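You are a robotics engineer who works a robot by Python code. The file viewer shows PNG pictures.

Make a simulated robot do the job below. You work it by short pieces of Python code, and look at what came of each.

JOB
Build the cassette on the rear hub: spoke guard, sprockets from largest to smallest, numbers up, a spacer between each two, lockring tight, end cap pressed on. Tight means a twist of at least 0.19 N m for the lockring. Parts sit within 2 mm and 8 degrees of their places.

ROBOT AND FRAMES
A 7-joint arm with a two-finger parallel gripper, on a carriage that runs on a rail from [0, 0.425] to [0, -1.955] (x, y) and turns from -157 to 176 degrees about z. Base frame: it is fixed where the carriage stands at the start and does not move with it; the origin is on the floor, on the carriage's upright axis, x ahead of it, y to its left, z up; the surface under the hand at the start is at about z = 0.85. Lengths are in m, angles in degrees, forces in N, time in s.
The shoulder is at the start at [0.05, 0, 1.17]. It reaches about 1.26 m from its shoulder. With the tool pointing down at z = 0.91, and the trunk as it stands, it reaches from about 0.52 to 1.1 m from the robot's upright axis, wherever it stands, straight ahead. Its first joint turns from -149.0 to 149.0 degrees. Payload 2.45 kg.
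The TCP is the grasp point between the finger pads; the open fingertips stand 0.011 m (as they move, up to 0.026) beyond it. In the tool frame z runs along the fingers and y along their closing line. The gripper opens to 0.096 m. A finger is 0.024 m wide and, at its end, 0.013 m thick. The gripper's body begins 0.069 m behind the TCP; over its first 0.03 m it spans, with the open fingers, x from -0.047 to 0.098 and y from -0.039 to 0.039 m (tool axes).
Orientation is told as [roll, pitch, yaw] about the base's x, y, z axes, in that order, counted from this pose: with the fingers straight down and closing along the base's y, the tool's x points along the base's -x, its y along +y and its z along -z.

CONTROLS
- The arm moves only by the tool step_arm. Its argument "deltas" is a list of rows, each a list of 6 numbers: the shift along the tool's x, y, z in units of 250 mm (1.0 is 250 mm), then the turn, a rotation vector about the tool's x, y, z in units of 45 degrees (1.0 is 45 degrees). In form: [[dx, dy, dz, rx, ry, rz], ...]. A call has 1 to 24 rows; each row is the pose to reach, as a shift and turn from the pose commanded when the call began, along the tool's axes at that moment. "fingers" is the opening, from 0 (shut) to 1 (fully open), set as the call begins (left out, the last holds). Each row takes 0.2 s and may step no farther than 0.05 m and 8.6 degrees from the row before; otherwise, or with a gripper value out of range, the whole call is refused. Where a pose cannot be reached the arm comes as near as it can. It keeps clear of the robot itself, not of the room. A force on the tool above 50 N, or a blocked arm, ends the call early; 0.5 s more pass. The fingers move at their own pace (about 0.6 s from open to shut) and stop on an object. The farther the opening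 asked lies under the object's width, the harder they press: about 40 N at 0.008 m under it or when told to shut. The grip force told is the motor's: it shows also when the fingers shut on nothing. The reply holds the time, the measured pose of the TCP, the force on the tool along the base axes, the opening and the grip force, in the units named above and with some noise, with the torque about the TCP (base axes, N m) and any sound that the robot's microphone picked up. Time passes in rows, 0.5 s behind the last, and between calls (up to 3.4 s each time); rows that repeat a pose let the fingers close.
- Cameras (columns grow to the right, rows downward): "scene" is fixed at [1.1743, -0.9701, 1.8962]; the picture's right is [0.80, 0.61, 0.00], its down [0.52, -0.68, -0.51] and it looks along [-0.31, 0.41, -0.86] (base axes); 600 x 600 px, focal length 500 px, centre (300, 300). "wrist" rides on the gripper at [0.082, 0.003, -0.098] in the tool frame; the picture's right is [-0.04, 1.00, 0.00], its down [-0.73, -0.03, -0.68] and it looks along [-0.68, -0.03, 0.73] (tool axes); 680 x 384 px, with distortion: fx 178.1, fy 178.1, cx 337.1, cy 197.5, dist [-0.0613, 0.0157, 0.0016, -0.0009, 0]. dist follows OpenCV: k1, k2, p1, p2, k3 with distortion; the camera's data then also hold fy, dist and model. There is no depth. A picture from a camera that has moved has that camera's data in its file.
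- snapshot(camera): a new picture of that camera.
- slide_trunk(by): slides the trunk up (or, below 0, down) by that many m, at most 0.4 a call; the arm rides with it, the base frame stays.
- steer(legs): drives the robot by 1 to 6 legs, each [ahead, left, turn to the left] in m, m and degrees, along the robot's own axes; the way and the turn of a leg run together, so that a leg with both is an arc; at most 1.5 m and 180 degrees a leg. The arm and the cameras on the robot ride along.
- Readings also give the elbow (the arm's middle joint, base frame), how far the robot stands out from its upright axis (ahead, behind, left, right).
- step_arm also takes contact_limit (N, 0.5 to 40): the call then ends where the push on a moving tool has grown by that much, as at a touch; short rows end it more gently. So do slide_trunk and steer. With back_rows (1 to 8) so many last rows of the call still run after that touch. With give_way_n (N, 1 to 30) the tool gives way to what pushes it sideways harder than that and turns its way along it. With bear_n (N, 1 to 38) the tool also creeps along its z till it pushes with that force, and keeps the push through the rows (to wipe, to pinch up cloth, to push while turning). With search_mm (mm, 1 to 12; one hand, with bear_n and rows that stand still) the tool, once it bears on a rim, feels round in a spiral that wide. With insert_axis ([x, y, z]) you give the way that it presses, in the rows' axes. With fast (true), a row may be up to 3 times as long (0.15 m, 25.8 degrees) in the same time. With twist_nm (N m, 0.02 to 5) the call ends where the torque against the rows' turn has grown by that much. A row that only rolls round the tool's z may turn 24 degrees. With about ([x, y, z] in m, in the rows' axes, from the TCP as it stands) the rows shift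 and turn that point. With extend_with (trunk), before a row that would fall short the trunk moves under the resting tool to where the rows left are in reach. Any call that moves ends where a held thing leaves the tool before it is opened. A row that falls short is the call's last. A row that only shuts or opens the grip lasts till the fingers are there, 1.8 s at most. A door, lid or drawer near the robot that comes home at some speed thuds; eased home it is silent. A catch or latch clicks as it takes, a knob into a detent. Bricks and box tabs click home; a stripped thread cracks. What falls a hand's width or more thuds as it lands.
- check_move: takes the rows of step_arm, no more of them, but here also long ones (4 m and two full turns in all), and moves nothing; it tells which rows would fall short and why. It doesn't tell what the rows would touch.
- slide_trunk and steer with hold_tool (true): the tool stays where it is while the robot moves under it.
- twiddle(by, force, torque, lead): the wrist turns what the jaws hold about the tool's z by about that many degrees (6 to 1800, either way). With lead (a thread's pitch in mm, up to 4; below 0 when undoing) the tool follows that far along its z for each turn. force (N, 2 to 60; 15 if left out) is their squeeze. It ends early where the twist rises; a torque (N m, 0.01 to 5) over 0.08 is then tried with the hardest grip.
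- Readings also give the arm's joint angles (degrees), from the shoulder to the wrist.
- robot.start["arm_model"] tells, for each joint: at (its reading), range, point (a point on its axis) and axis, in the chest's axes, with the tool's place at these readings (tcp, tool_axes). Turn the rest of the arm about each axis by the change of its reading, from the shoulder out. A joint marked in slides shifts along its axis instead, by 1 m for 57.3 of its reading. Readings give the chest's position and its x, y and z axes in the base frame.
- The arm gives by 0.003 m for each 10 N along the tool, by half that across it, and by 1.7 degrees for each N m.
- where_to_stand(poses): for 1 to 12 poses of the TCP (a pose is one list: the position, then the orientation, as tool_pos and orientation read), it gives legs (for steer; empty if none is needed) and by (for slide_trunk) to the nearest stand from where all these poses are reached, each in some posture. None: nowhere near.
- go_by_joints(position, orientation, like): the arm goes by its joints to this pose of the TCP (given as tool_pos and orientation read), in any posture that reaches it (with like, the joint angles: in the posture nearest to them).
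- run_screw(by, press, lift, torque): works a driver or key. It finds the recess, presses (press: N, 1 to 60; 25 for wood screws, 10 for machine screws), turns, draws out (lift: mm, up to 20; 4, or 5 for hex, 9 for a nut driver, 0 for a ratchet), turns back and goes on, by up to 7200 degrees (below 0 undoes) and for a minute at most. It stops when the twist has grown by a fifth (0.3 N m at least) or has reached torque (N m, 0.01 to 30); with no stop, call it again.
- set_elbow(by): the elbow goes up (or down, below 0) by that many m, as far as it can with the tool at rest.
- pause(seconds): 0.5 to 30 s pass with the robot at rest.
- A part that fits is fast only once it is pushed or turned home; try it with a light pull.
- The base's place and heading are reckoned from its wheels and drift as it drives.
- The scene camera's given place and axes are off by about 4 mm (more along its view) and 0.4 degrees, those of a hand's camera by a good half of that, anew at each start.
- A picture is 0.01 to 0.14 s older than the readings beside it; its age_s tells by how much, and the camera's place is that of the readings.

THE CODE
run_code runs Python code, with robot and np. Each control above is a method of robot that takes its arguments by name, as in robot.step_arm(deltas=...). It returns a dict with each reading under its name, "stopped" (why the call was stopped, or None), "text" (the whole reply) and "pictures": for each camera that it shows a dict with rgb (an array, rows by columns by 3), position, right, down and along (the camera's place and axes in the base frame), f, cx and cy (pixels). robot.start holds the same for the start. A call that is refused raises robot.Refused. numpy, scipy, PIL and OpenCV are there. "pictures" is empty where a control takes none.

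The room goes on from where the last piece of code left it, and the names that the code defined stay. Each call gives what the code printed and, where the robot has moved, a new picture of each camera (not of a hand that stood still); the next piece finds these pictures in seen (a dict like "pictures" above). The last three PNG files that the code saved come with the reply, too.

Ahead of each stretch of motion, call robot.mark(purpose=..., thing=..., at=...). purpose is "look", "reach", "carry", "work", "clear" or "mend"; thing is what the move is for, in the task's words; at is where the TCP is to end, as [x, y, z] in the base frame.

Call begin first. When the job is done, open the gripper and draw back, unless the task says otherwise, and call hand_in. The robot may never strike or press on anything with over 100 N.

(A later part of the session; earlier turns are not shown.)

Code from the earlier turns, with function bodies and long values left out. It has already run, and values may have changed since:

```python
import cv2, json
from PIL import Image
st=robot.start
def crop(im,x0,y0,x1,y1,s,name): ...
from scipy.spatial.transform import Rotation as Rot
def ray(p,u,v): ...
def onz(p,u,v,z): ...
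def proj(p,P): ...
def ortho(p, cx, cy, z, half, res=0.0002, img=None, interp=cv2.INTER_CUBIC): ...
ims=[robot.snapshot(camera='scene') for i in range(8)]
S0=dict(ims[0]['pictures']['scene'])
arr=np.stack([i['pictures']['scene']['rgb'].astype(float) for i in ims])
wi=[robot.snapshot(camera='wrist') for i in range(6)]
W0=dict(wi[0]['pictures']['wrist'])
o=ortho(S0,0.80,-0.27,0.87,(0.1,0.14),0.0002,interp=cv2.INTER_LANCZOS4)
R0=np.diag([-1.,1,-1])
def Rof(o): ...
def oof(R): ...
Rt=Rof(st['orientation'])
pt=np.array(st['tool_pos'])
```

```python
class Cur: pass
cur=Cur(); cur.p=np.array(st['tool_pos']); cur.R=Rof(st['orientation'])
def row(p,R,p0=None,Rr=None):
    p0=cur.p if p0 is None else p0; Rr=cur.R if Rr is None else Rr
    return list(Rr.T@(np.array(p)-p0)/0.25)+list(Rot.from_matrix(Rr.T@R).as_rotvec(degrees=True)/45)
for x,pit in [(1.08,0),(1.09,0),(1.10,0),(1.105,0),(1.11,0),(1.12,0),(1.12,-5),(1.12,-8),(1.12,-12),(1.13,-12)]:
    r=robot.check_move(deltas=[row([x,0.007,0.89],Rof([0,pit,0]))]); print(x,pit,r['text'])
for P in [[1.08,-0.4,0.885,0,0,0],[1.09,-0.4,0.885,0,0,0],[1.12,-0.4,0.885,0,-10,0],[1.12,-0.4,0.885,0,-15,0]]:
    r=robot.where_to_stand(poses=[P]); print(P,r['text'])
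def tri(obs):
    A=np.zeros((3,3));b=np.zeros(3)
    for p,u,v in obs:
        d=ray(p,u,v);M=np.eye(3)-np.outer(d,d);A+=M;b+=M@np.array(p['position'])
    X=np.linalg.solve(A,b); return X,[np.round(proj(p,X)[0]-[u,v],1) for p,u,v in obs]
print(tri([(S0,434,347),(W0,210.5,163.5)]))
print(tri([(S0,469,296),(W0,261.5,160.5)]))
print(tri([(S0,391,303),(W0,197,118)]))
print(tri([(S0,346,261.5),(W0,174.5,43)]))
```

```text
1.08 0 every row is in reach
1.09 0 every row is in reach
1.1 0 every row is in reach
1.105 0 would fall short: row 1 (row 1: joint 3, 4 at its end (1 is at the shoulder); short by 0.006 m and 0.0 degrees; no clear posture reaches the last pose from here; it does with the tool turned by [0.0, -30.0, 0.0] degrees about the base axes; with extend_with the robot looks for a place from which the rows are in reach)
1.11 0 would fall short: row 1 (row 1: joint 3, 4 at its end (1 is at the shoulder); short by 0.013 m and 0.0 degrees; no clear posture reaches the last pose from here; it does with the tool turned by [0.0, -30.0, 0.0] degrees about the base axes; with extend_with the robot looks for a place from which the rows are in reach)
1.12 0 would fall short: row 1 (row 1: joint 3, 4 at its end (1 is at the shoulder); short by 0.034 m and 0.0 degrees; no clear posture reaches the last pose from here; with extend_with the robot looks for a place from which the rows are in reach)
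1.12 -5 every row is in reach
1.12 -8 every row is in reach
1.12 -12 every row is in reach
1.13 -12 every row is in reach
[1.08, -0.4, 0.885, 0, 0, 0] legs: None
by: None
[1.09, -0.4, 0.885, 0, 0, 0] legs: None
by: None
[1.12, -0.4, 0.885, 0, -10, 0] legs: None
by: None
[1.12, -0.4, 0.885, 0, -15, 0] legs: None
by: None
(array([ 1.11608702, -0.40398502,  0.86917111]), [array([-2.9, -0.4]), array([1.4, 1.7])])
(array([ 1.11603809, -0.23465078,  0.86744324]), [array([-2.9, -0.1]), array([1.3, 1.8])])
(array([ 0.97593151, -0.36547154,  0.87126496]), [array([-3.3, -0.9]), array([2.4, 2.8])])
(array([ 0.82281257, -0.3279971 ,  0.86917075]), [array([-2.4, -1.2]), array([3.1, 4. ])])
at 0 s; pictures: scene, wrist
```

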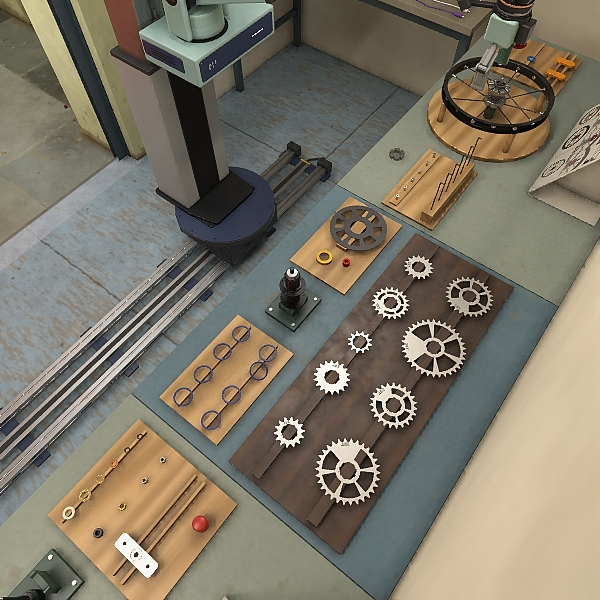

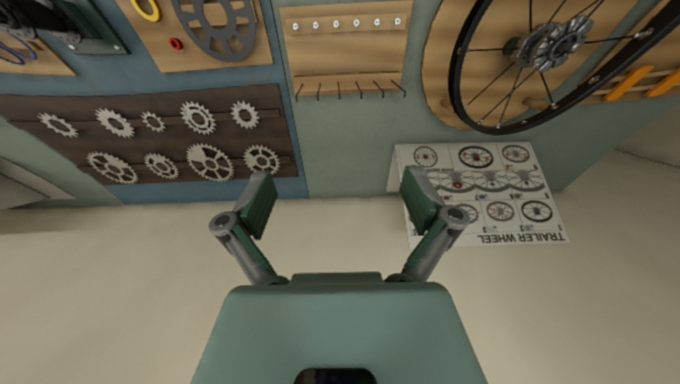

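```python
LOG=[]   # wrist views: dict(pic, p, R, opening, tag)
def upd(r,tag='',n=4):
    cur.r=r; cur.mp=np.array(r['tool_pos']); cur.mR=Rof(r['orientation'])
    ws=[robot.snapshot(camera='wrist')['pictures']['wrist'] for i in range(n)]
    W=dict(ws[0]); W['rgb']=np.mean([w['rgb'] for w in ws],0).round().astype(np.uint8)
    W.update(p=cur.mp.copy(),R=cur.mR.copy(),opening=r['opening'],tag=tag,base=r['robot x, y, heading'])
    LOG.append(W); cur.W=W
    print(f"[{len(LOG)-1}] {tag} t={r['clock']} pos={r['tool_pos']} ori={r['orientation']} F={r['wrist_force']} M={r['moment']} open={r['opening']} grip={r['grip_force']} stopped={r['stopped']}")
    return W
W0.update(p=np.array(st['tool_pos']),R=Rof(st['orientation']),opening=st['opening'],tag='start',base=st['robot x, y, heading']); LOG.append(W0)
robot.mark(purpose='reach',thing='spoke guard',at=[0.787,-0.22,0.885])
r=robot.steer(legs=[[0,-0.40,0]])
print(r['text'])
W=upd(r,'after steer')
cur.p=cur.mp.copy(); cur.R=cur.mR.copy()
crop(W['rgb'],120,0,560,200,3.4,'a.png')
```

```text
clock: 2.8
tool_pos: [0.9127, -0.4082, 1.2527]
orientation: [-0.1, 0.1, -0.6]
wrist_force: [0.3, 0.4, 0.0]
moment: [0.02, 0.01, 0.01]
opening: 0.0959
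grip_force: 0.1
joint angles: [-0.5, 109.1, 13.4, 12.6, 0.0, -109.1, 0.5]
elbow: [0.8207, -0.4046, 1.4351]
trunk travel left (down, up): [-0.675, 0.035]
robot x, y, heading: [-0.002, -0.4037, -0.5]
stands out: [0.961, 0.267, 1.041, 1.761]
chest position: [0.0001, -0.4056, 1.1704]
chest axes: [[0.9999, -0.0107, 0.0001], [0.0107, 0.9999, 0.0001], [-0.0001, -0.0001, 1.0]]
[1] after steer t=2.8 pos=[0.9127, -0.4082, 1.2527] ori=[-0.1, 0.1, -0.6] F=[0.3, 0.4, 0.0] M=[0.02, 0.01, 0.01] open=0.0959 grip=0.1 stopped=None
at 3 s; pictures: scene, wrist, a.png
```

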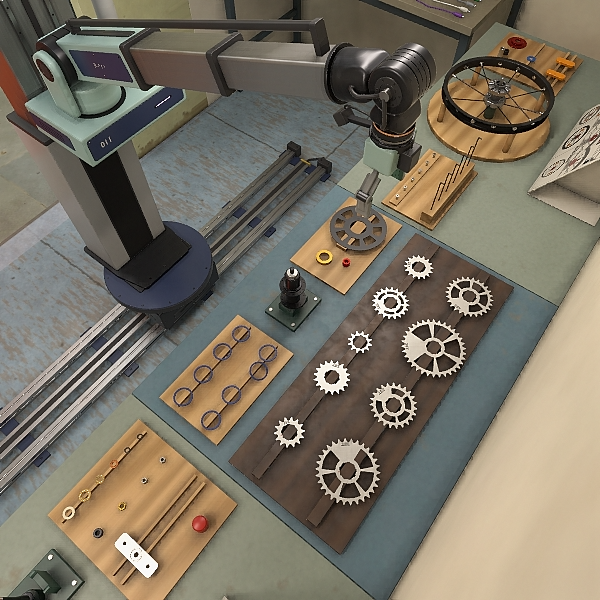

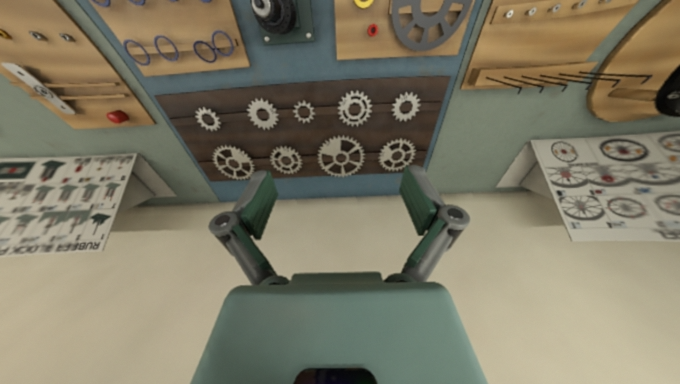

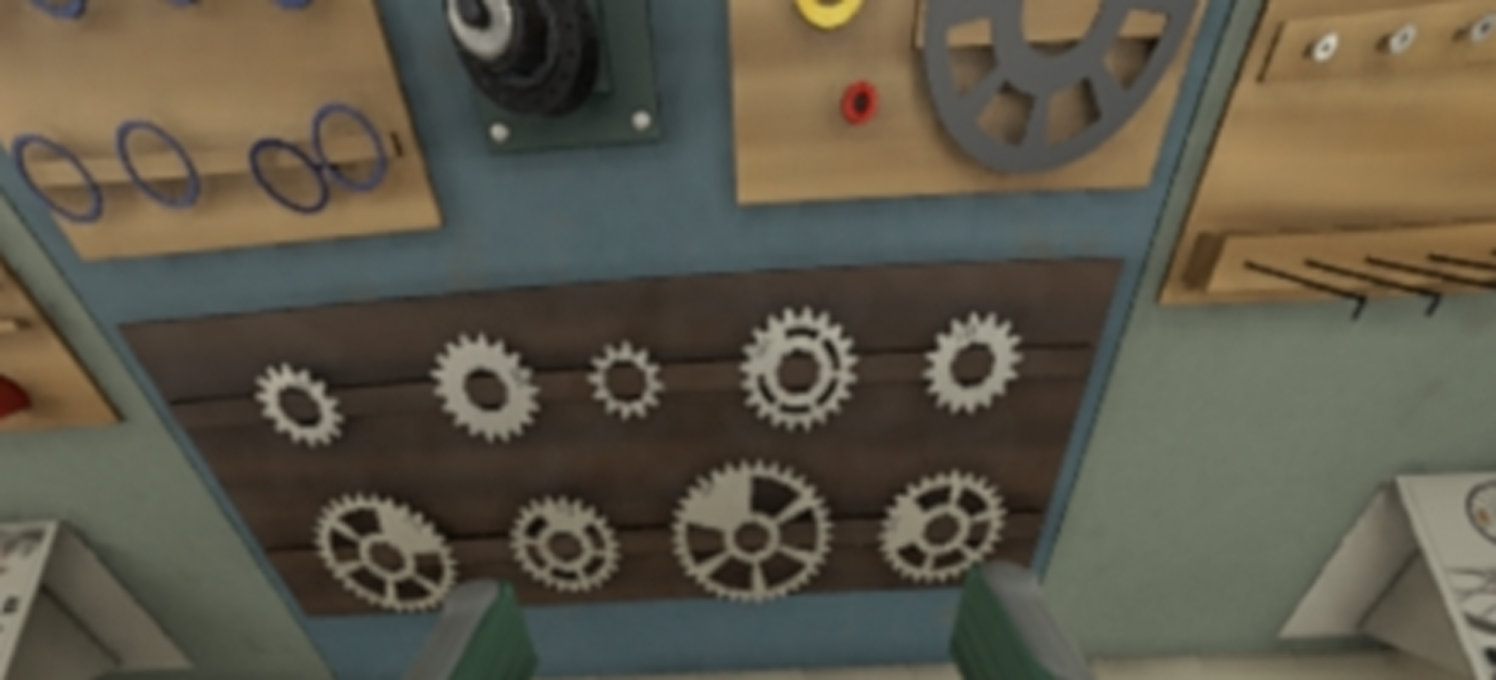

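```python
np.set_printoptions(precision=4,suppress=True,linewidth=150)
def camR(W): return np.stack([W['right'],W['down'],W['along']],1)
for W in LOG:
    print(W['position'],W['p'],W['R'].T@(W['position']-W['p']),(W['R'].T@camR(W)).T.ravel())
o=ortho(LOG[1],0.96,-0.5,0.868,(0.25,0.38),0.0005); Image.fromarray(o).save('a.png')
o2=ortho(S0,0.96,-0.5,0.868,(0.25,0.38),0.0005); 
Image.fromarray((o*0.6+o2*0.4).astype(np.uint8)).save('b.png')
```

```text
[0.8307 0.0113 1.3506] [0.9137 0.0071 1.2526] [ 0.0828  0.0044 -0.0981] [-0.0411  0.9992  0.0009 -0.7346 -0.0296 -0.6779 -0.6773 -0.0285  0.7351]
[ 0.8312 -0.4041  1.3505] [ 0.9127 -0.4082  1.2527] [ 0.0817  0.0031 -0.0977] [-0.0394  0.9992 -0.0014 -0.7323 -0.0298 -0.6804 -0.6799 -0.0258  0.7329]
at 3 s; pictures: a.png, b.png
```

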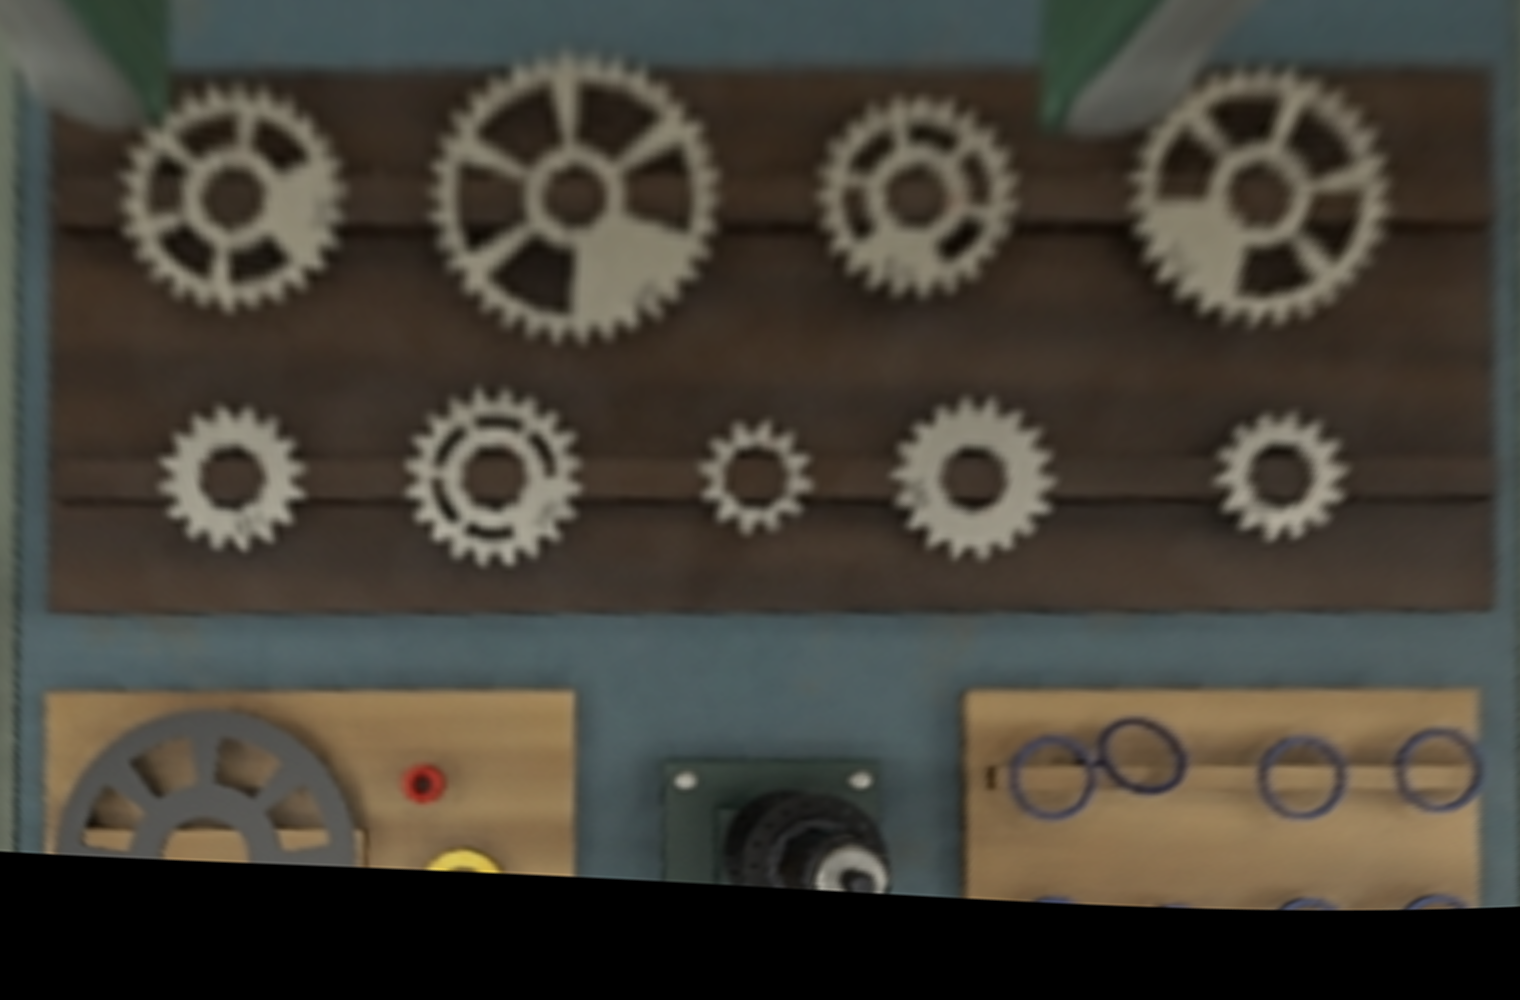

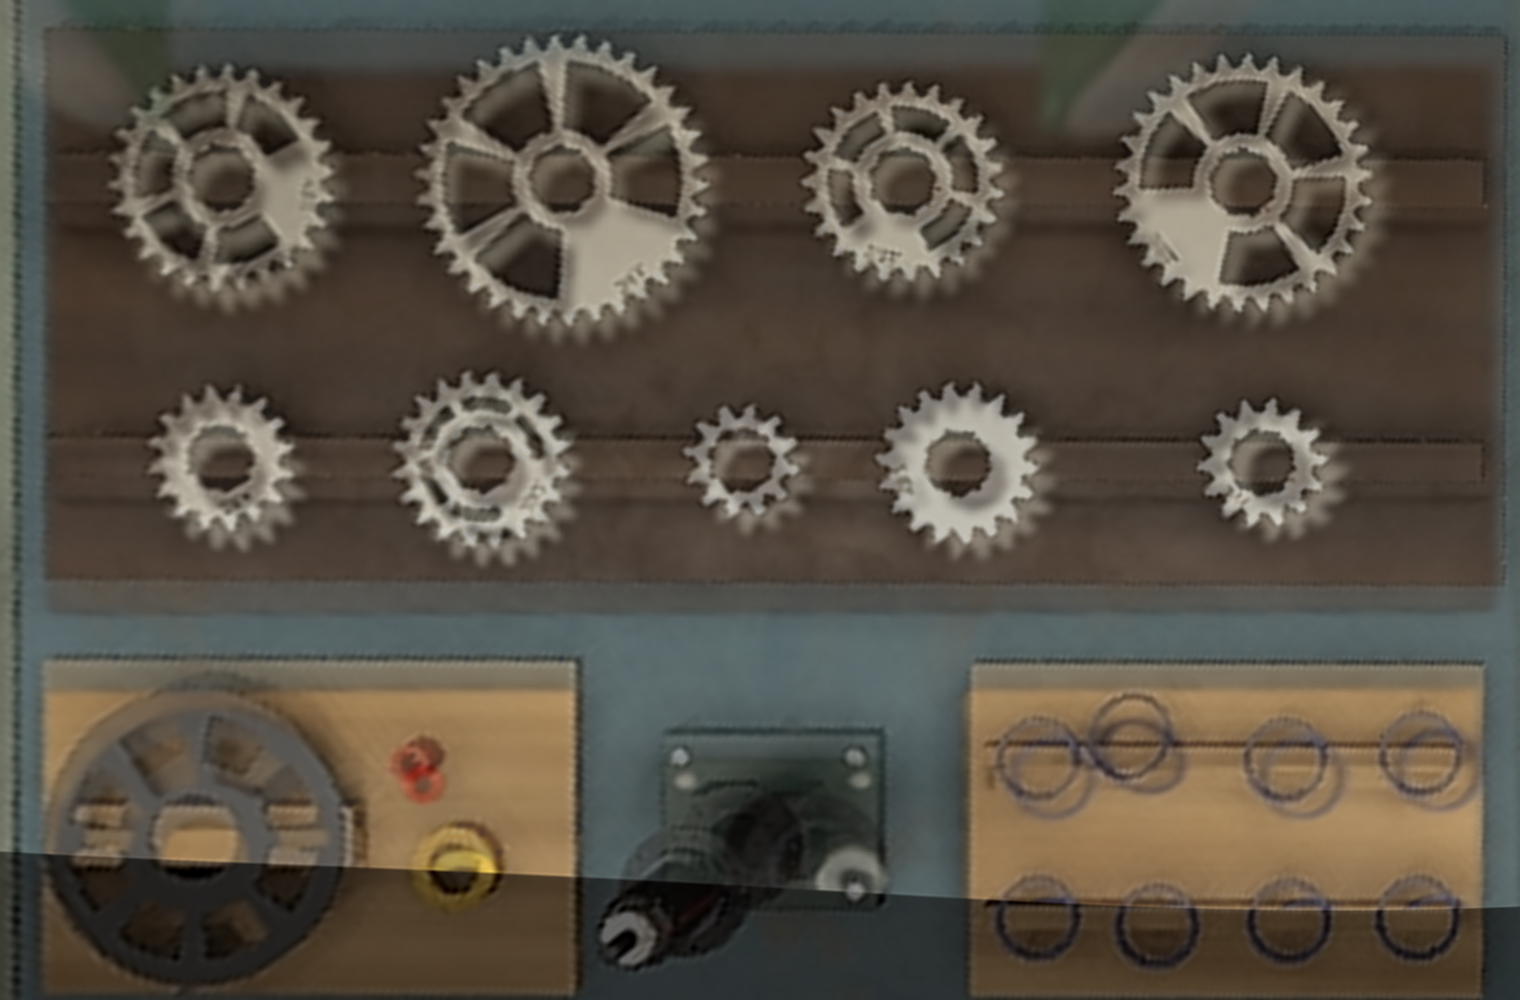

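```python
from scipy.spatial.transform import Slerp
from scipy.ndimage import gaussian_filter1d
def plan(wps,vmax=0.042,wmax=7.8,smooth=0.06,nmin=2):
    # wps: list of (p,R); returns poses of a flowing path from the commanded pose
    P=[cur.p]+[np.array(w[0],float) for w in wps]; Rs=[cur.R]+[w[1] for w in wps]
    L=[0]
    for i in range(1,len(P)):
        a=np.degrees(Rot.from_matrix(Rs[i-1].T@Rs[i]).magnitude())
        L.append(L[-1]+max(np.linalg.norm(P[i]-P[i-1])/vmax,a/wmax,1e-3))
    L=np.array(L); s=np.linspace(0,L[-1],400)
    PP=np.stack([np.interp(s,L,np.array(P)[:,k]) for k in range(3)],1)
    if len(P)>2 and smooth>0:
        sg=min(0.5,smooth*L[-1])/L[-1]*400; m=int(4*sg)+1
        ext=np.vstack([2*PP[0]-PP[m:0:-1],PP,2*PP[-1]-PP[-2:-m-2:-1]])
        PP=gaussian_filter1d(ext,sg,axis=0)[m:-m]
    sl=Slerp(L,Rot.from_matrix(np.array(Rs)))
    n=max(nmin,int(np.ceil(L[-1]))+ (2 if L[-1]>2 else 1 if L[-1]>0.6 else 0))
    v=np.ones(n)
    if n>=5: v[0]=v[-1]=0.35; v[1]=v[-2]=0.8
    elif n>=3: v[0]=v[-1]=0.6
    while L[-1]/v.sum()>1.0:
        v=np.insert(v,len(v)//2,1.0)
    t=np.clip(np.cumsum(v)/v.sum()*L[-1],0,L[-1])
    return [(np.array([np.interp(x,s,PP[:,k]) for k in range(3)]),sl(x).as_matrix()) for x in t]
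def run(poses,tag='',look=True,**kw):
    for i in range(0,len(poses),24):
        ch=poses[i:i+24]
        r=robot.step_arm(deltas=[row(p,R) for p,R in ch],**kw)
        if r['stopped']:
            cur.p=np.array(r['tool_pos']); cur.R=Rof(r['orientation']); break
        cur.p,cur.R=ch[-1][0].copy(),ch[-1][1].copy()
    W=upd(r,tag,n=4 if look else 1)
    extra=[l for l in r['text'].split('\n') if l.split(':')[0] not in ('clock','tool_pos','orientation','wrist_force','moment','opening','grip_force','joint angles','elbow','trunk travel left (down, up)','robot x, y, heading','stands out','chest position','chest axes')]
    if extra: print('   ',extra)
    return r
def go(wps,tag='',vmax=0.042,wmax=7.8,smooth=0.06,nmin=2,**kw): return run(plan(wps,vmax,wmax,smooth,nmin),tag,**kw)
def Ry(yaw): return Rof([0,0,yaw])
cur.R=Rof([0,0,-0.6]); cur.p=np.array([0.9133,-0.4083,1.2526])
r=go([([0.83,-0.34,1.10],Ry(22))],'way to guard')
print(cur.W['position'],cur.R.T@(cur.W['position']-cur.p),(cur.R.T@camR(cur.W)).T.ravel())
crop(cur.W['rgb'],0,0,680,280,2.2,'a.png')
```

```text
[2] way to guard t=4.6 pos=[0.8287, -0.3384, 1.0983] ori=[-0.3, 0.1, 22.2] F=[0.2, 0.5, -0.6] M=[0.02, 0.01, -0.01] open=0.0959 grip=0.0 stopped=None
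    ["joints allow a turn about the tool's z of: [190.0, -150.0]"]
[ 0.7518 -0.3663  1.1982] [ 0.0824  0.0049 -0.0982] [-0.0374  0.9993  0.0043 -0.7347 -0.0246 -0.6779 -0.6773 -0.0285  0.7351]
at 5 s; pictures: scene, wrist, a.png
```

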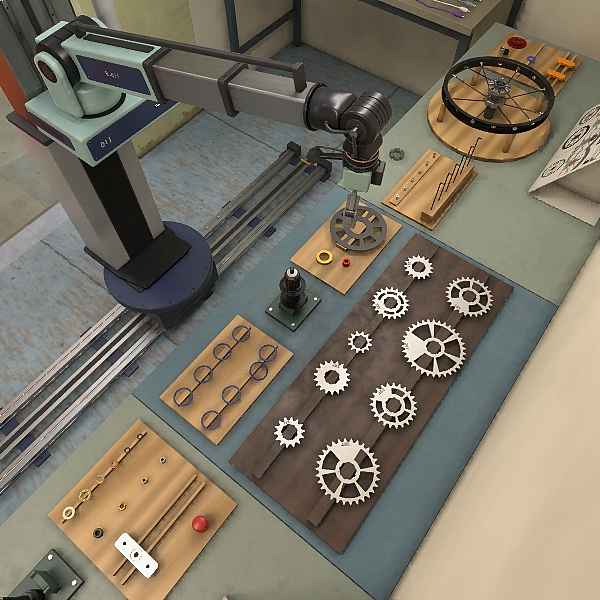

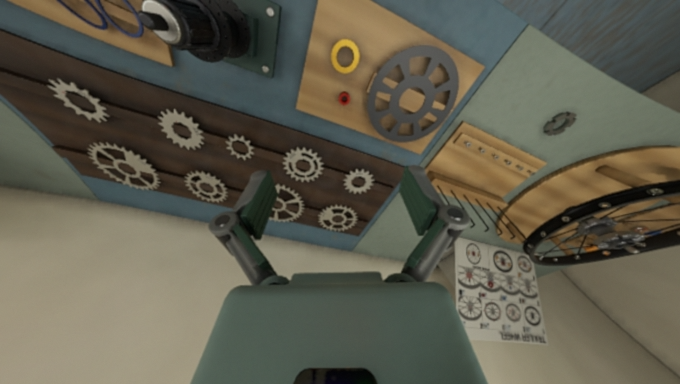

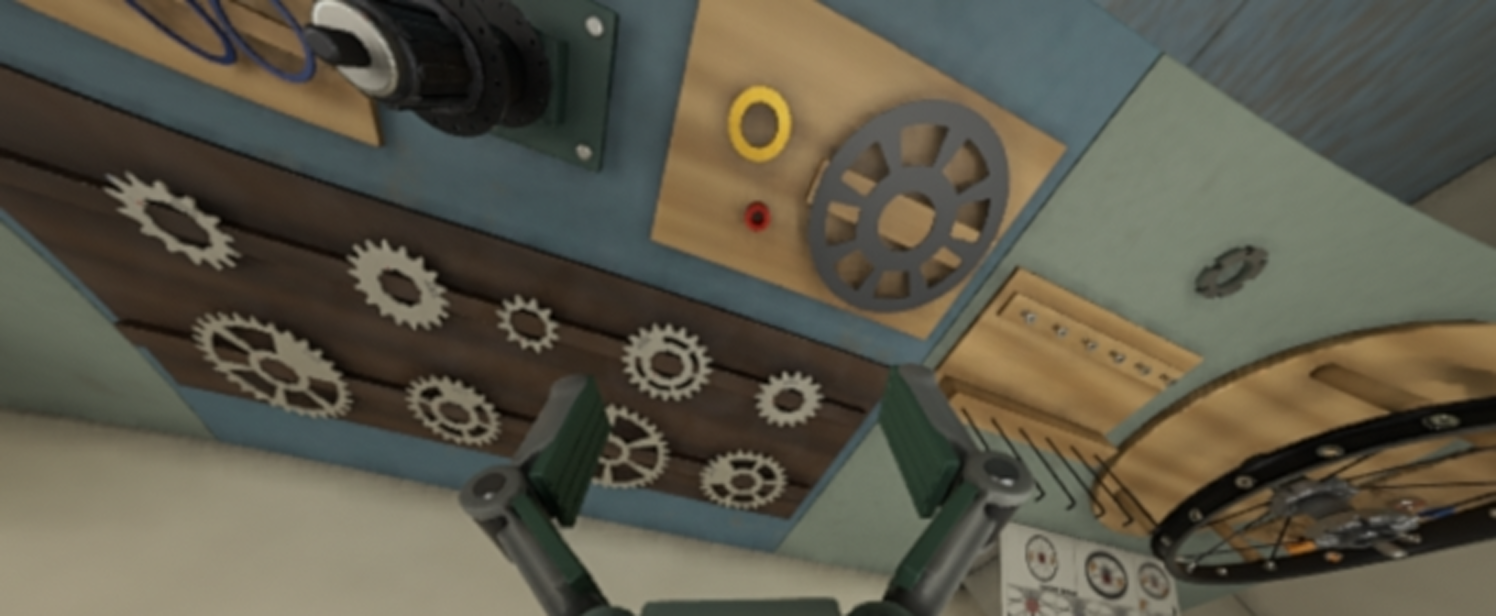

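```python
from scipy.optimize import least_squares
from scipy.special import erf
_rc={}
def pixrays(W):
    key='w' if 'dist' in W else 's'
    if key not in _rc:
        h,w=W['rgb'].shape[:2]; U,V=np.meshgrid(np.arange(w,dtype=float),np.arange(h,dtype=float))
        if key=='w':
            K=np.array([[W['f'],0,W['cx']],[0,W['fy'],W['cy']],[0,0,1]])
            xy=cv2.undistortPointsIter(np.stack([U.ravel(),V.ravel()],1)[:,None,:]+PIXOFF,K,np.array(W['dist']),None,None,(3,100,1e-10))[:,0,:]
        else: xy=np.stack([(U.ravel()+PIXOFF-W['cx'])/W['f'],(V.ravel()+PIXOFF-W['cy'])/W['f']],1)
        _rc[key]=np.concatenate([xy,np.ones((len(xy),1))],1).reshape(h,w,3)
    return _rc[key]
PIXOFF=0.0
def wrap(a,p): return (a+p/2)%p-p/2
def sd_window(r,th,rin,rout,half):
    # signed distance (negative inside) of a sector window centred on th=0
    return np.maximum(np.maximum(rin-r,r-rout),r*np.sin(np.clip(np.abs(th)-half,-1.5,1.5)))
def sd_guard(x,y,g):
    r=np.hypot(x,y); th=np.arctan2(y,x)
    d=np.maximum(r-g['ro'],g['rb']-r)
    return np.maximum(d,-sd_window(r,wrap(th,np.pi/4),g['win'],g['wout'],g['half']))
def roi_of(W,c,rad,pad=6):
    a=np.linspace(0,2*np.pi,40); uv=proj(W,np.array(c)+rad*np.stack([np.cos(a),np.sin(a),0*a],1))
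    h,w=W['rgb'].shape[:2]
    return max(0,int(uv[:,0].min())-pad),max(0,int(uv[:,1].min())-pad),min(w,int(uv[:,0].max())+pad+1),min(h,int(uv[:,1].max())+pad+1)
SS=3
def roirays(W,roi):
    x0,y0,x1,y1=roi; d=pixrays(W)[y0:y1,x0:x1]
    return cv2.resize(d,None,fx=SS,fy=SS,interpolation=cv2.INTER_LINEAR)
def cover(D,Rc,oc,c,Rp,sd,thick=0.0):
    # D rays (cam frame); camera Rc,oc; part frame c,Rp ; returns coverage (supersampled)
    d=D@(Rp.T@Rc).T; o=Rp.T@(oc-c); out=None
    for zz in ([0.0] if thick==0 else [0.0,-thick/2,-thick]):
        t=(zz-o[2])/d[...,2]; s=sd(o[0]+t*d[...,0],o[1]+t*d[...,1]); s=np.where(t>0,s,1.0)
        out=s if out is None else np.minimum(out,s)
    gy,gx=np.gradient(out); g=np.maximum(np.hypot(gx,gy),0.35*np.abs(t)/178/SS)
    return np.clip(0.5-out/(1.5*g),0,1)
def down(M,sig):
    M=cv2.GaussianBlur(M,(0,0),max(sig,0.05)*SS); return cv2.resize(M,(M.shape[1]//SS,M.shape[0]//SS),interpolation=cv2.INTER_AREA)
def locres(I,M,w,win=2.5):
    G=lambda A: cv2.GaussianBlur(A,(0,0),win)
    sw=G(w)+1e-6; mM=G(w*M)/sw; vM=G(w*M*M)/sw-mM**2; res=[]
    for k in range(I.shape[2]):
        Ik=I[...,k]; mI=G(w*Ik)/sw; b=(G(w*Ik*M)/sw-mI*mM)/(vM+2e-3)
        res.append((Ik-mI-b*(M-mM))*w)
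    return np.stack(res,-1)
def Rz(a): return Rot.from_euler('z',a,degrees=True).as_matrix()
def overlay(W,roi,Ms,name,s=5):
    x0,y0,x1,y1=roi; c=cv2.resize(W['rgb'][y0:y1,x0:x1],None,fx=s,fy=s,interpolation=cv2.INTER_CUBIC).copy()
    for M in (Ms if isinstance(Ms,list) else [Ms]):
        m=(cv2.resize(M,(c.shape[1],c.shape[0]),interpolation=cv2.INTER_LINEAR)>0.5).astype(np.uint8)
        e=cv2.morphologyEx(m,cv2.MORPH_GRADIENT,np.ones((2,2),np.uint8))>0; c[e]=(0,255,0)
    if name: Image.fromarray(c).save(name)
    return c
G=dict(ro=0.075,rb=0.021,win=0.035,wout=0.061,half=np.radians(16.5))
def fitguard(W,c,yaw,free_shape=False,free_z=False,mask=None,sig=0.8):
    roi=roi_of(W,c,0.085); D=roirays(W,roi); x0,y0,x1,y1=roi
    I=W['rgb'][y0:y1,x0:x1].astype(float); w=np.ones(I.shape[:2]) if mask is None else mask[y0:y1,x0:x1].astype(float)
    I=np.stack([I[...,0]-I[...,2],I.mean(2)*0.5],-1)
    def unpack(x):
        g=dict(G)
        if free_shape:
            for i,k in enumerate(['ro','rb','win','wout']): g[k]=G[k]+x[4+i]*1e-3
            g['half']=G['half']+np.radians(x[8])
        return np.array(c)+np.array([x[0],x[1],x[2]*free_z])*1e-3,yaw+x[3],g
    def M(x):
        cc,yy,g=unpack(x); return cover(D,camR(W),W['position'],cc,Rz(yy),lambda a,b:sd_guard(a,b,g),0.002)
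    x=np.zeros(9 if free_shape else 4)
    for sg in [2.0,sig]:
        Ib=cv2.GaussianBlur(I,(0,0),np.sqrt(sg**2-sig**2)) if sg>sig else I
        f=lambda x: np.concatenate([locres(Ib,down(M(x),sg),w,2+sg*1.5).ravel(),x*0.01])
        s=least_squares(lambda x:f(x-10),x+10,diff_step=3e-3,loss='soft_l1',f_scale=4,max_nfev=25); x=s.x-10
    return unpack(x),s.cost,roi,M(x)
a,cost,roi,M=fitguard(LOG[2],[0.780,-0.225,0.875],19.5,True); print(a,cost); overlay(LOG[2],roi,M,'a.png',8)
a,cost,roi,M=fitguard(S0,[0.7925,-0.222,0.875],19.5,True,sig=0.5); print(a,cost); overlay(S0,roi,M,'b.png',10)
```

```text
(array([ 0.7821, -0.2242,  0.875 ]), np.float64(22.458218991724674), {'ro': np.float64(0.07404726077821681), 'rb': np.float64(0.021204571649563377), 'win': np.float64(0.03733335196008519), 'wout': np.float64(0.0614321908702252), 'half': np.float64(0.27837175201120873)}) 209330.40883840164
(array([ 0.7938, -0.2218,  0.875 ]), np.float64(22.43587674049084), {'ro': np.float64(0.07391294354718794), 'rb': np.float64(0.020983693050289336), 'win': np.float64(0.03736334343652723), 'wout': np.float64(0.061284823970647655), 'half': np.float64(0.28773750797181086)}) 205597.71952367597
at 5 s; pictures: a.png, b.png
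```

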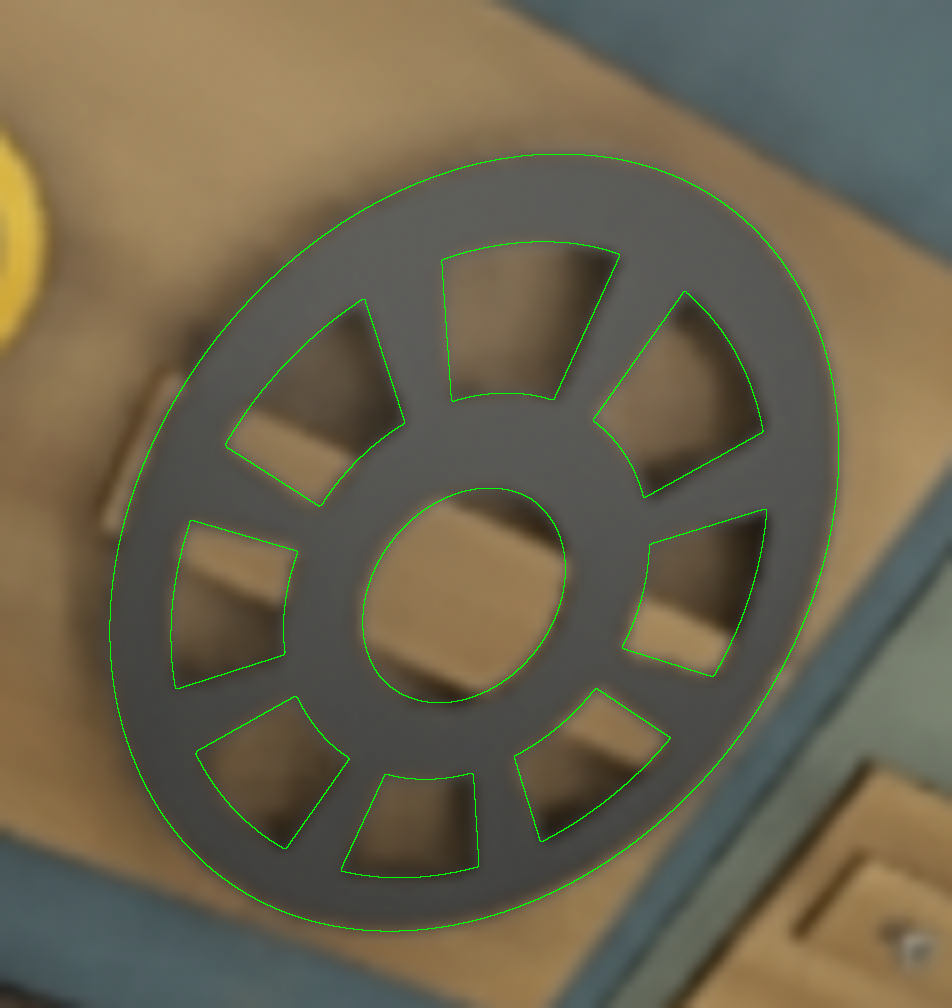

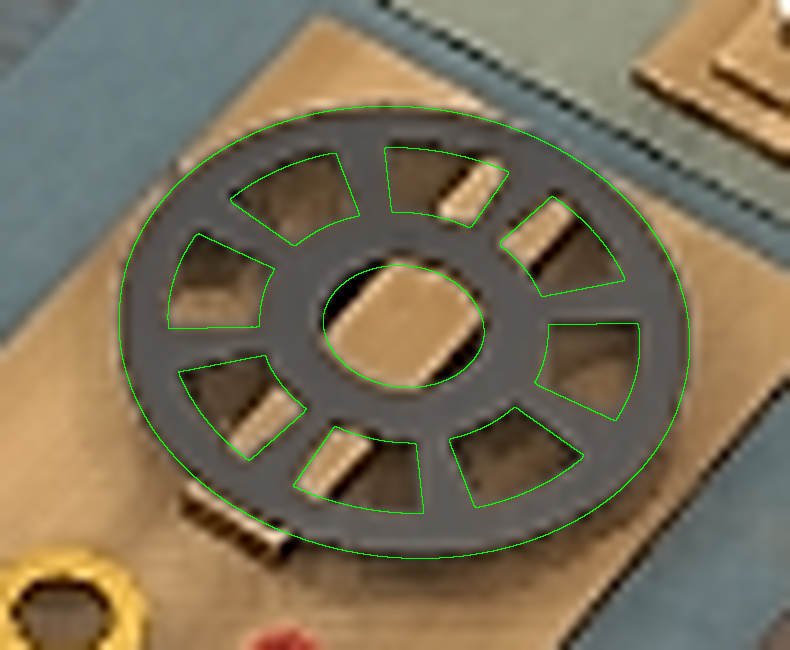

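```python
def zoom(img,x0,y0,x1,y1,s,gam=1.0,grid=True):
    c=cv2.resize(img[y0:y1,x0:x1],None,fx=s,fy=s,interpolation=cv2.INTER_CUBIC)
    c=(255*(c/255.)**gam).clip(0,255).astype(np.uint8).copy()
    if grid:
        for x in range((x0+9)//10*10,x1,10):
            X=int((x-x0+.5)*s); cv2.line(c,(X,0),(X,8),(255,255,0),1); cv2.putText(c,str(x),(X+2,20),0,0.4,(255,255,0),1)
        for y in range((y0+9)//10*10,y1,10):
            Y=int((y-y0+.5)*s); cv2.line(c,(0,Y),(8,Y),(255,255,0),1); cv2.putText(c,str(y),(10,Y+4),0,0.4,(255,255,0),1)
    return c
Wm=LOG[2]['rgb']
a=np.hstack([zoom(Wm,225,160,290,250,11,0.7),zoom(Wm,390,160,455,250,11,0.7)]); Image.fromarray(a).save('a.png')
Wm=LOG[0]['rgb']
a=np.hstack([zoom(Wm,225,160,290,250,11,0.7),zoom(Wm,390,160,455,250,11,0.7)]); Image.fromarray(a).save('b.png')
S=robot.snapshot(camera='scene')['pictures']['scene']
Image.fromarray(zoom(S['rgb'],295,120,400,250,8)).save('c.png')
```

```text
at 5 s; pictures: a.png, b.png, c.png
```

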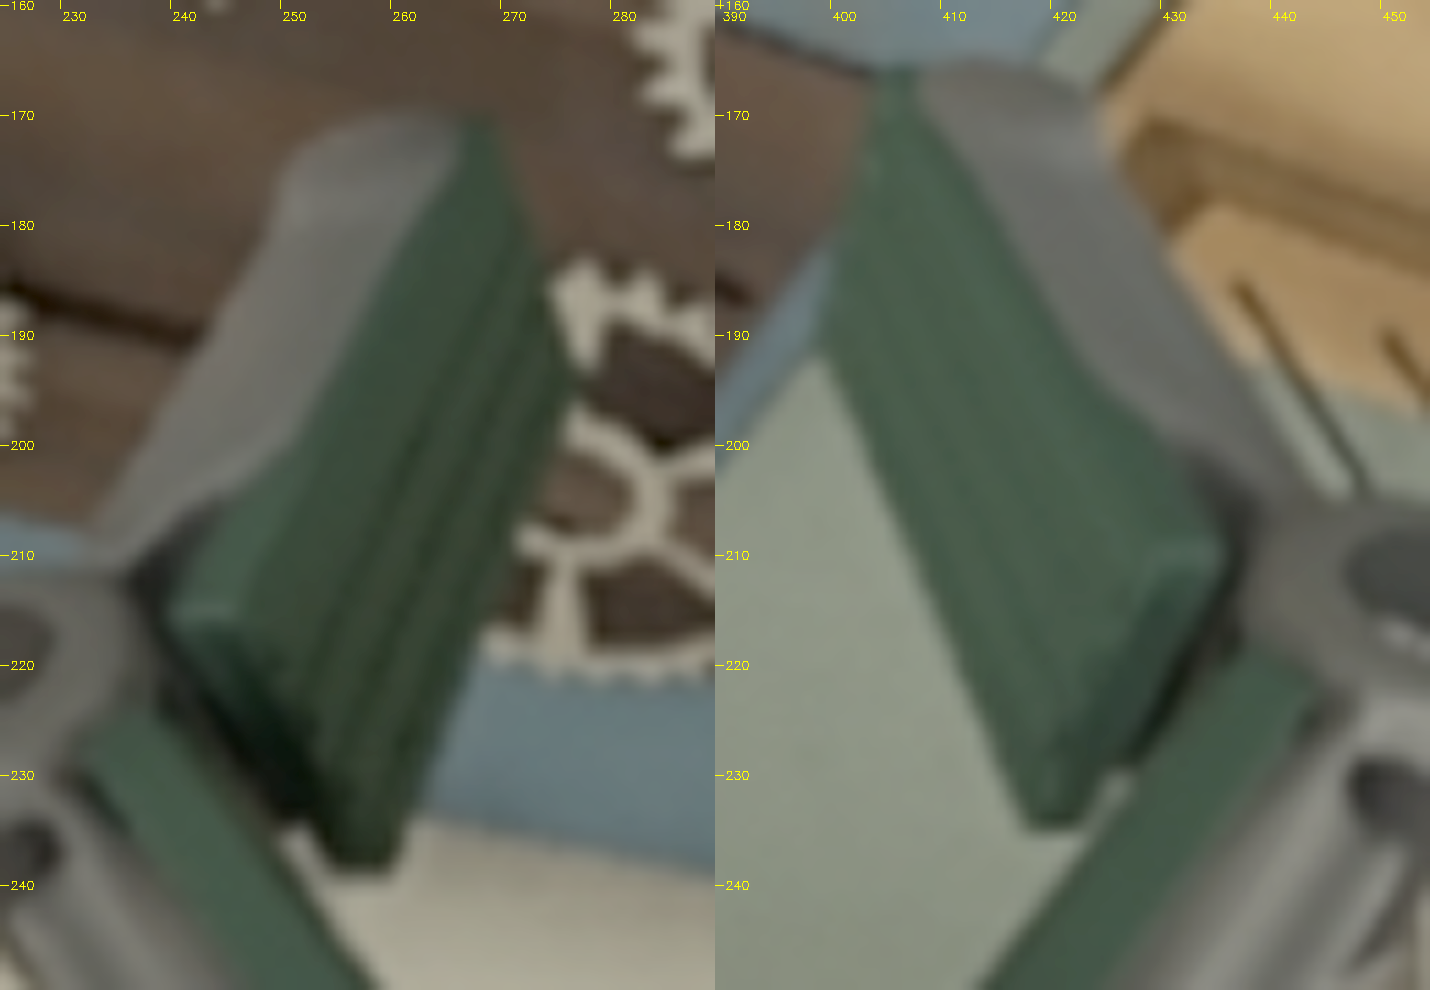

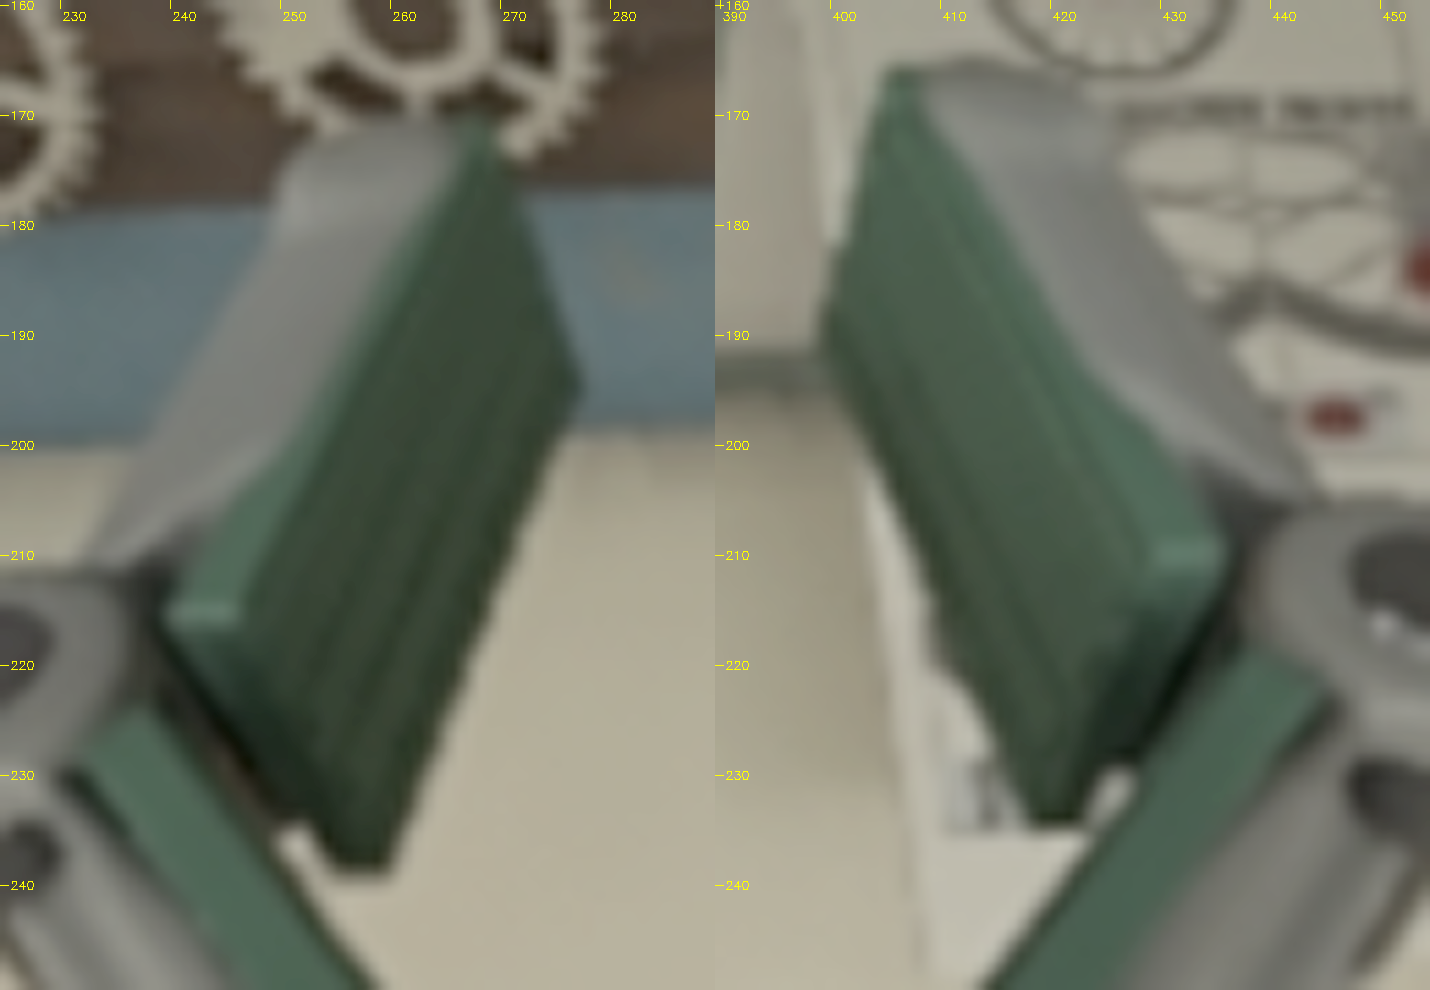

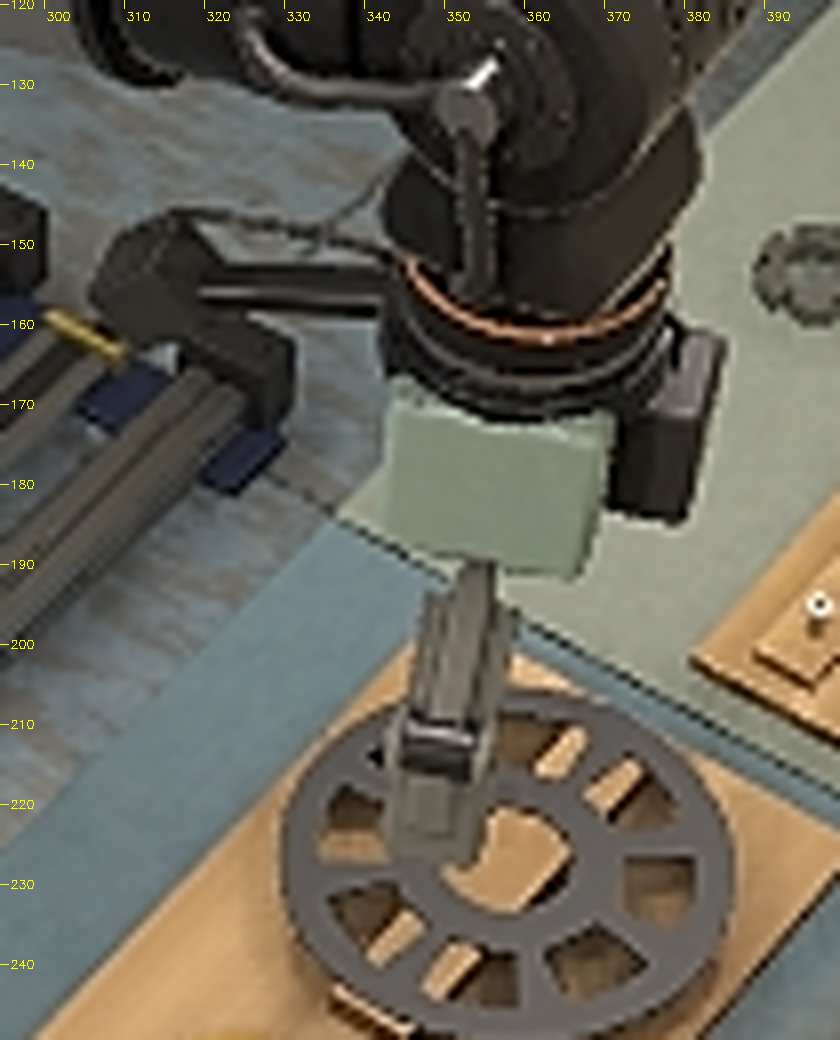

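```python
Rm=[ (W['R'].T@camR(W)) for W in LOG]
RC0=Rot.from_matrix(np.array(Rm)).mean().as_matrix()
print(RC0.T)
TC0=np.array([0.082,0.003,-0.098])
def toolcam(Rc=None,tc=None,base=None):
    Rc=RC0 if Rc is None else Rc; tc=TC0 if tc is None else tc
    W=dict(W0 if base is None else base); W.update(position=tc,right=Rc[:,0],down=Rc[:,1],along=Rc[:,2]); return W
obs=np.array([(269.3,170.2),(277.5,194.7),(246.3,215.8),(260.2,239.3),(404.6,165.6),(398.6,190.0),(428.8,210.2),(417.8,235.0)])
T=toolcam()
for i,(u,v) in enumerate(obs):
    d=ray(T,u,v); y=-0.04795 if i<4 else 0.04795; print((TC0+d*(y-TC0[1])/d[1])*1000)
def pads(w,zt,zb,h=0.04795): return np.array([[sx*w/2,sy*h,z] for sy in (-1,1) for z in (zt,zb) for sx in (1,-1)])
def f(x):
    T=toolcam(Rot.from_rotvec(x[3:6],degrees=True).as_matrix()@RC0,TC0+x[:3]*1e-3)
    return np.concatenate([(proj(T,pads(x[6]*1e-3,0.011+x[8]*1e-3,x[7]*1e-3))-obs).ravel()/0.35,x[:3]/2.0,x[3:6]/0.25,[x[8]/0.5]])
s=least_squares(f,[0,0,0,0,0,0,24,-25,0]); print(s.x,s.fun[:16]*0.35); print(np.sqrt(np.diag(np.linalg.inv(s.jac.T@s.jac))))
```

```text
[[-0.0405  0.9992 -0.0005]
 [-0.7334 -0.03   -0.6791]
 [-0.6786 -0.0271  0.734 ]]
[ 13.1476 -47.95     7.2375]
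[ -9.6882 -47.95     6.5803]
[ 13.6412 -47.95   -36.1632]
[ -8.3234 -47.95   -36.003 ]
[12.2917 47.95    8.5123]
[-10.2936  47.95     8.4479]
[ 13.5358  47.95   -35.703 ]
[ -8.0115  47.95   -35.9016]
[ -2.7553  -0.0896   3.0977  -0.1905   0.4111   0.0524  22.1818 -32.0736  -0.1936] [-0.3043  0.2853 -0.3077 -0.7688  0.3362 -0.105   0.227   0.4541  0.4308 -0.1179  0.481  -0.1751 -0.2998 -0.1353 -0.5085  0.3995]
[0.3133 0.442  0.6297 0.1401 0.1964 0.1528 0.2211 0.5429 0.4857]
at 5 s; pictures: none, as the robot has not moved
```

```python
RC=Rot.from_rotvec(s.x[3:6],degrees=True).as_matrix()@RC0; TC=TC0+s.x[:3]*1e-3
def toolpose_from_cam(W):
    R=camR(W)@RC0.T; U,_,Vt=np.linalg.svd(R); R=U@Vt
    return W['position']-R@TC0,R
r=go([([0.783,-0.2235,0.96],Ry(67.5)),([0.783,-0.2235,0.915],Ry(67.5))],'above guard',fingers=0.091/0.096)
p,R=toolpose_from_cam(cur.W); print(p,oof(R))
for W in LOG: 
    p,R=toolpose_from_cam(W); print(p,oof(R),W['p'],oof(W['R']))
Image.fromarray(zoom(cur.W['rgb'],170,40,510,280,4.2,0.8)).save('a.png')
```

```text
[3] above guard t=6.9 pos=[0.7826, -0.2252, 0.9147] ori=[-0.1, 0.0, 67.7] F=[-0.1, 0.2, -0.2] M=[0.0, -0.06, -0.01] open=0.0906 grip=0.0 stopped=None
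    ["joints allow a turn about the tool's z of: [220.0, -110.0]"]
[ 0.7828 -0.2231  0.9162] [ 0.0568 -0.0357 67.5862]
[0.9127 0.0083 1.2526] [ 0.0241 -0.0014 -0.0357] [0.9137 0.0071 1.2526] [ 0.1 -0.1  0. ]
[ 0.9132 -0.408   1.2525] [-0.0533 -0.0016 -0.5403] [ 0.9127 -0.4082  1.2527] [-0.1  0.1 -0.6]
[ 0.8289 -0.3386  1.1001] [-0.2708  0.103  22.1762] [ 0.8287 -0.3384  1.0983] [-0.3  0.1 22.2]
[ 0.7828 -0.2231  0.9162] [ 0.0568 -0.0357 67.5862] [ 0.7826 -0.2252  0.9147] [-0.1  0.  67.7]
at 7 s; pictures: scene, wrist, a.png
```

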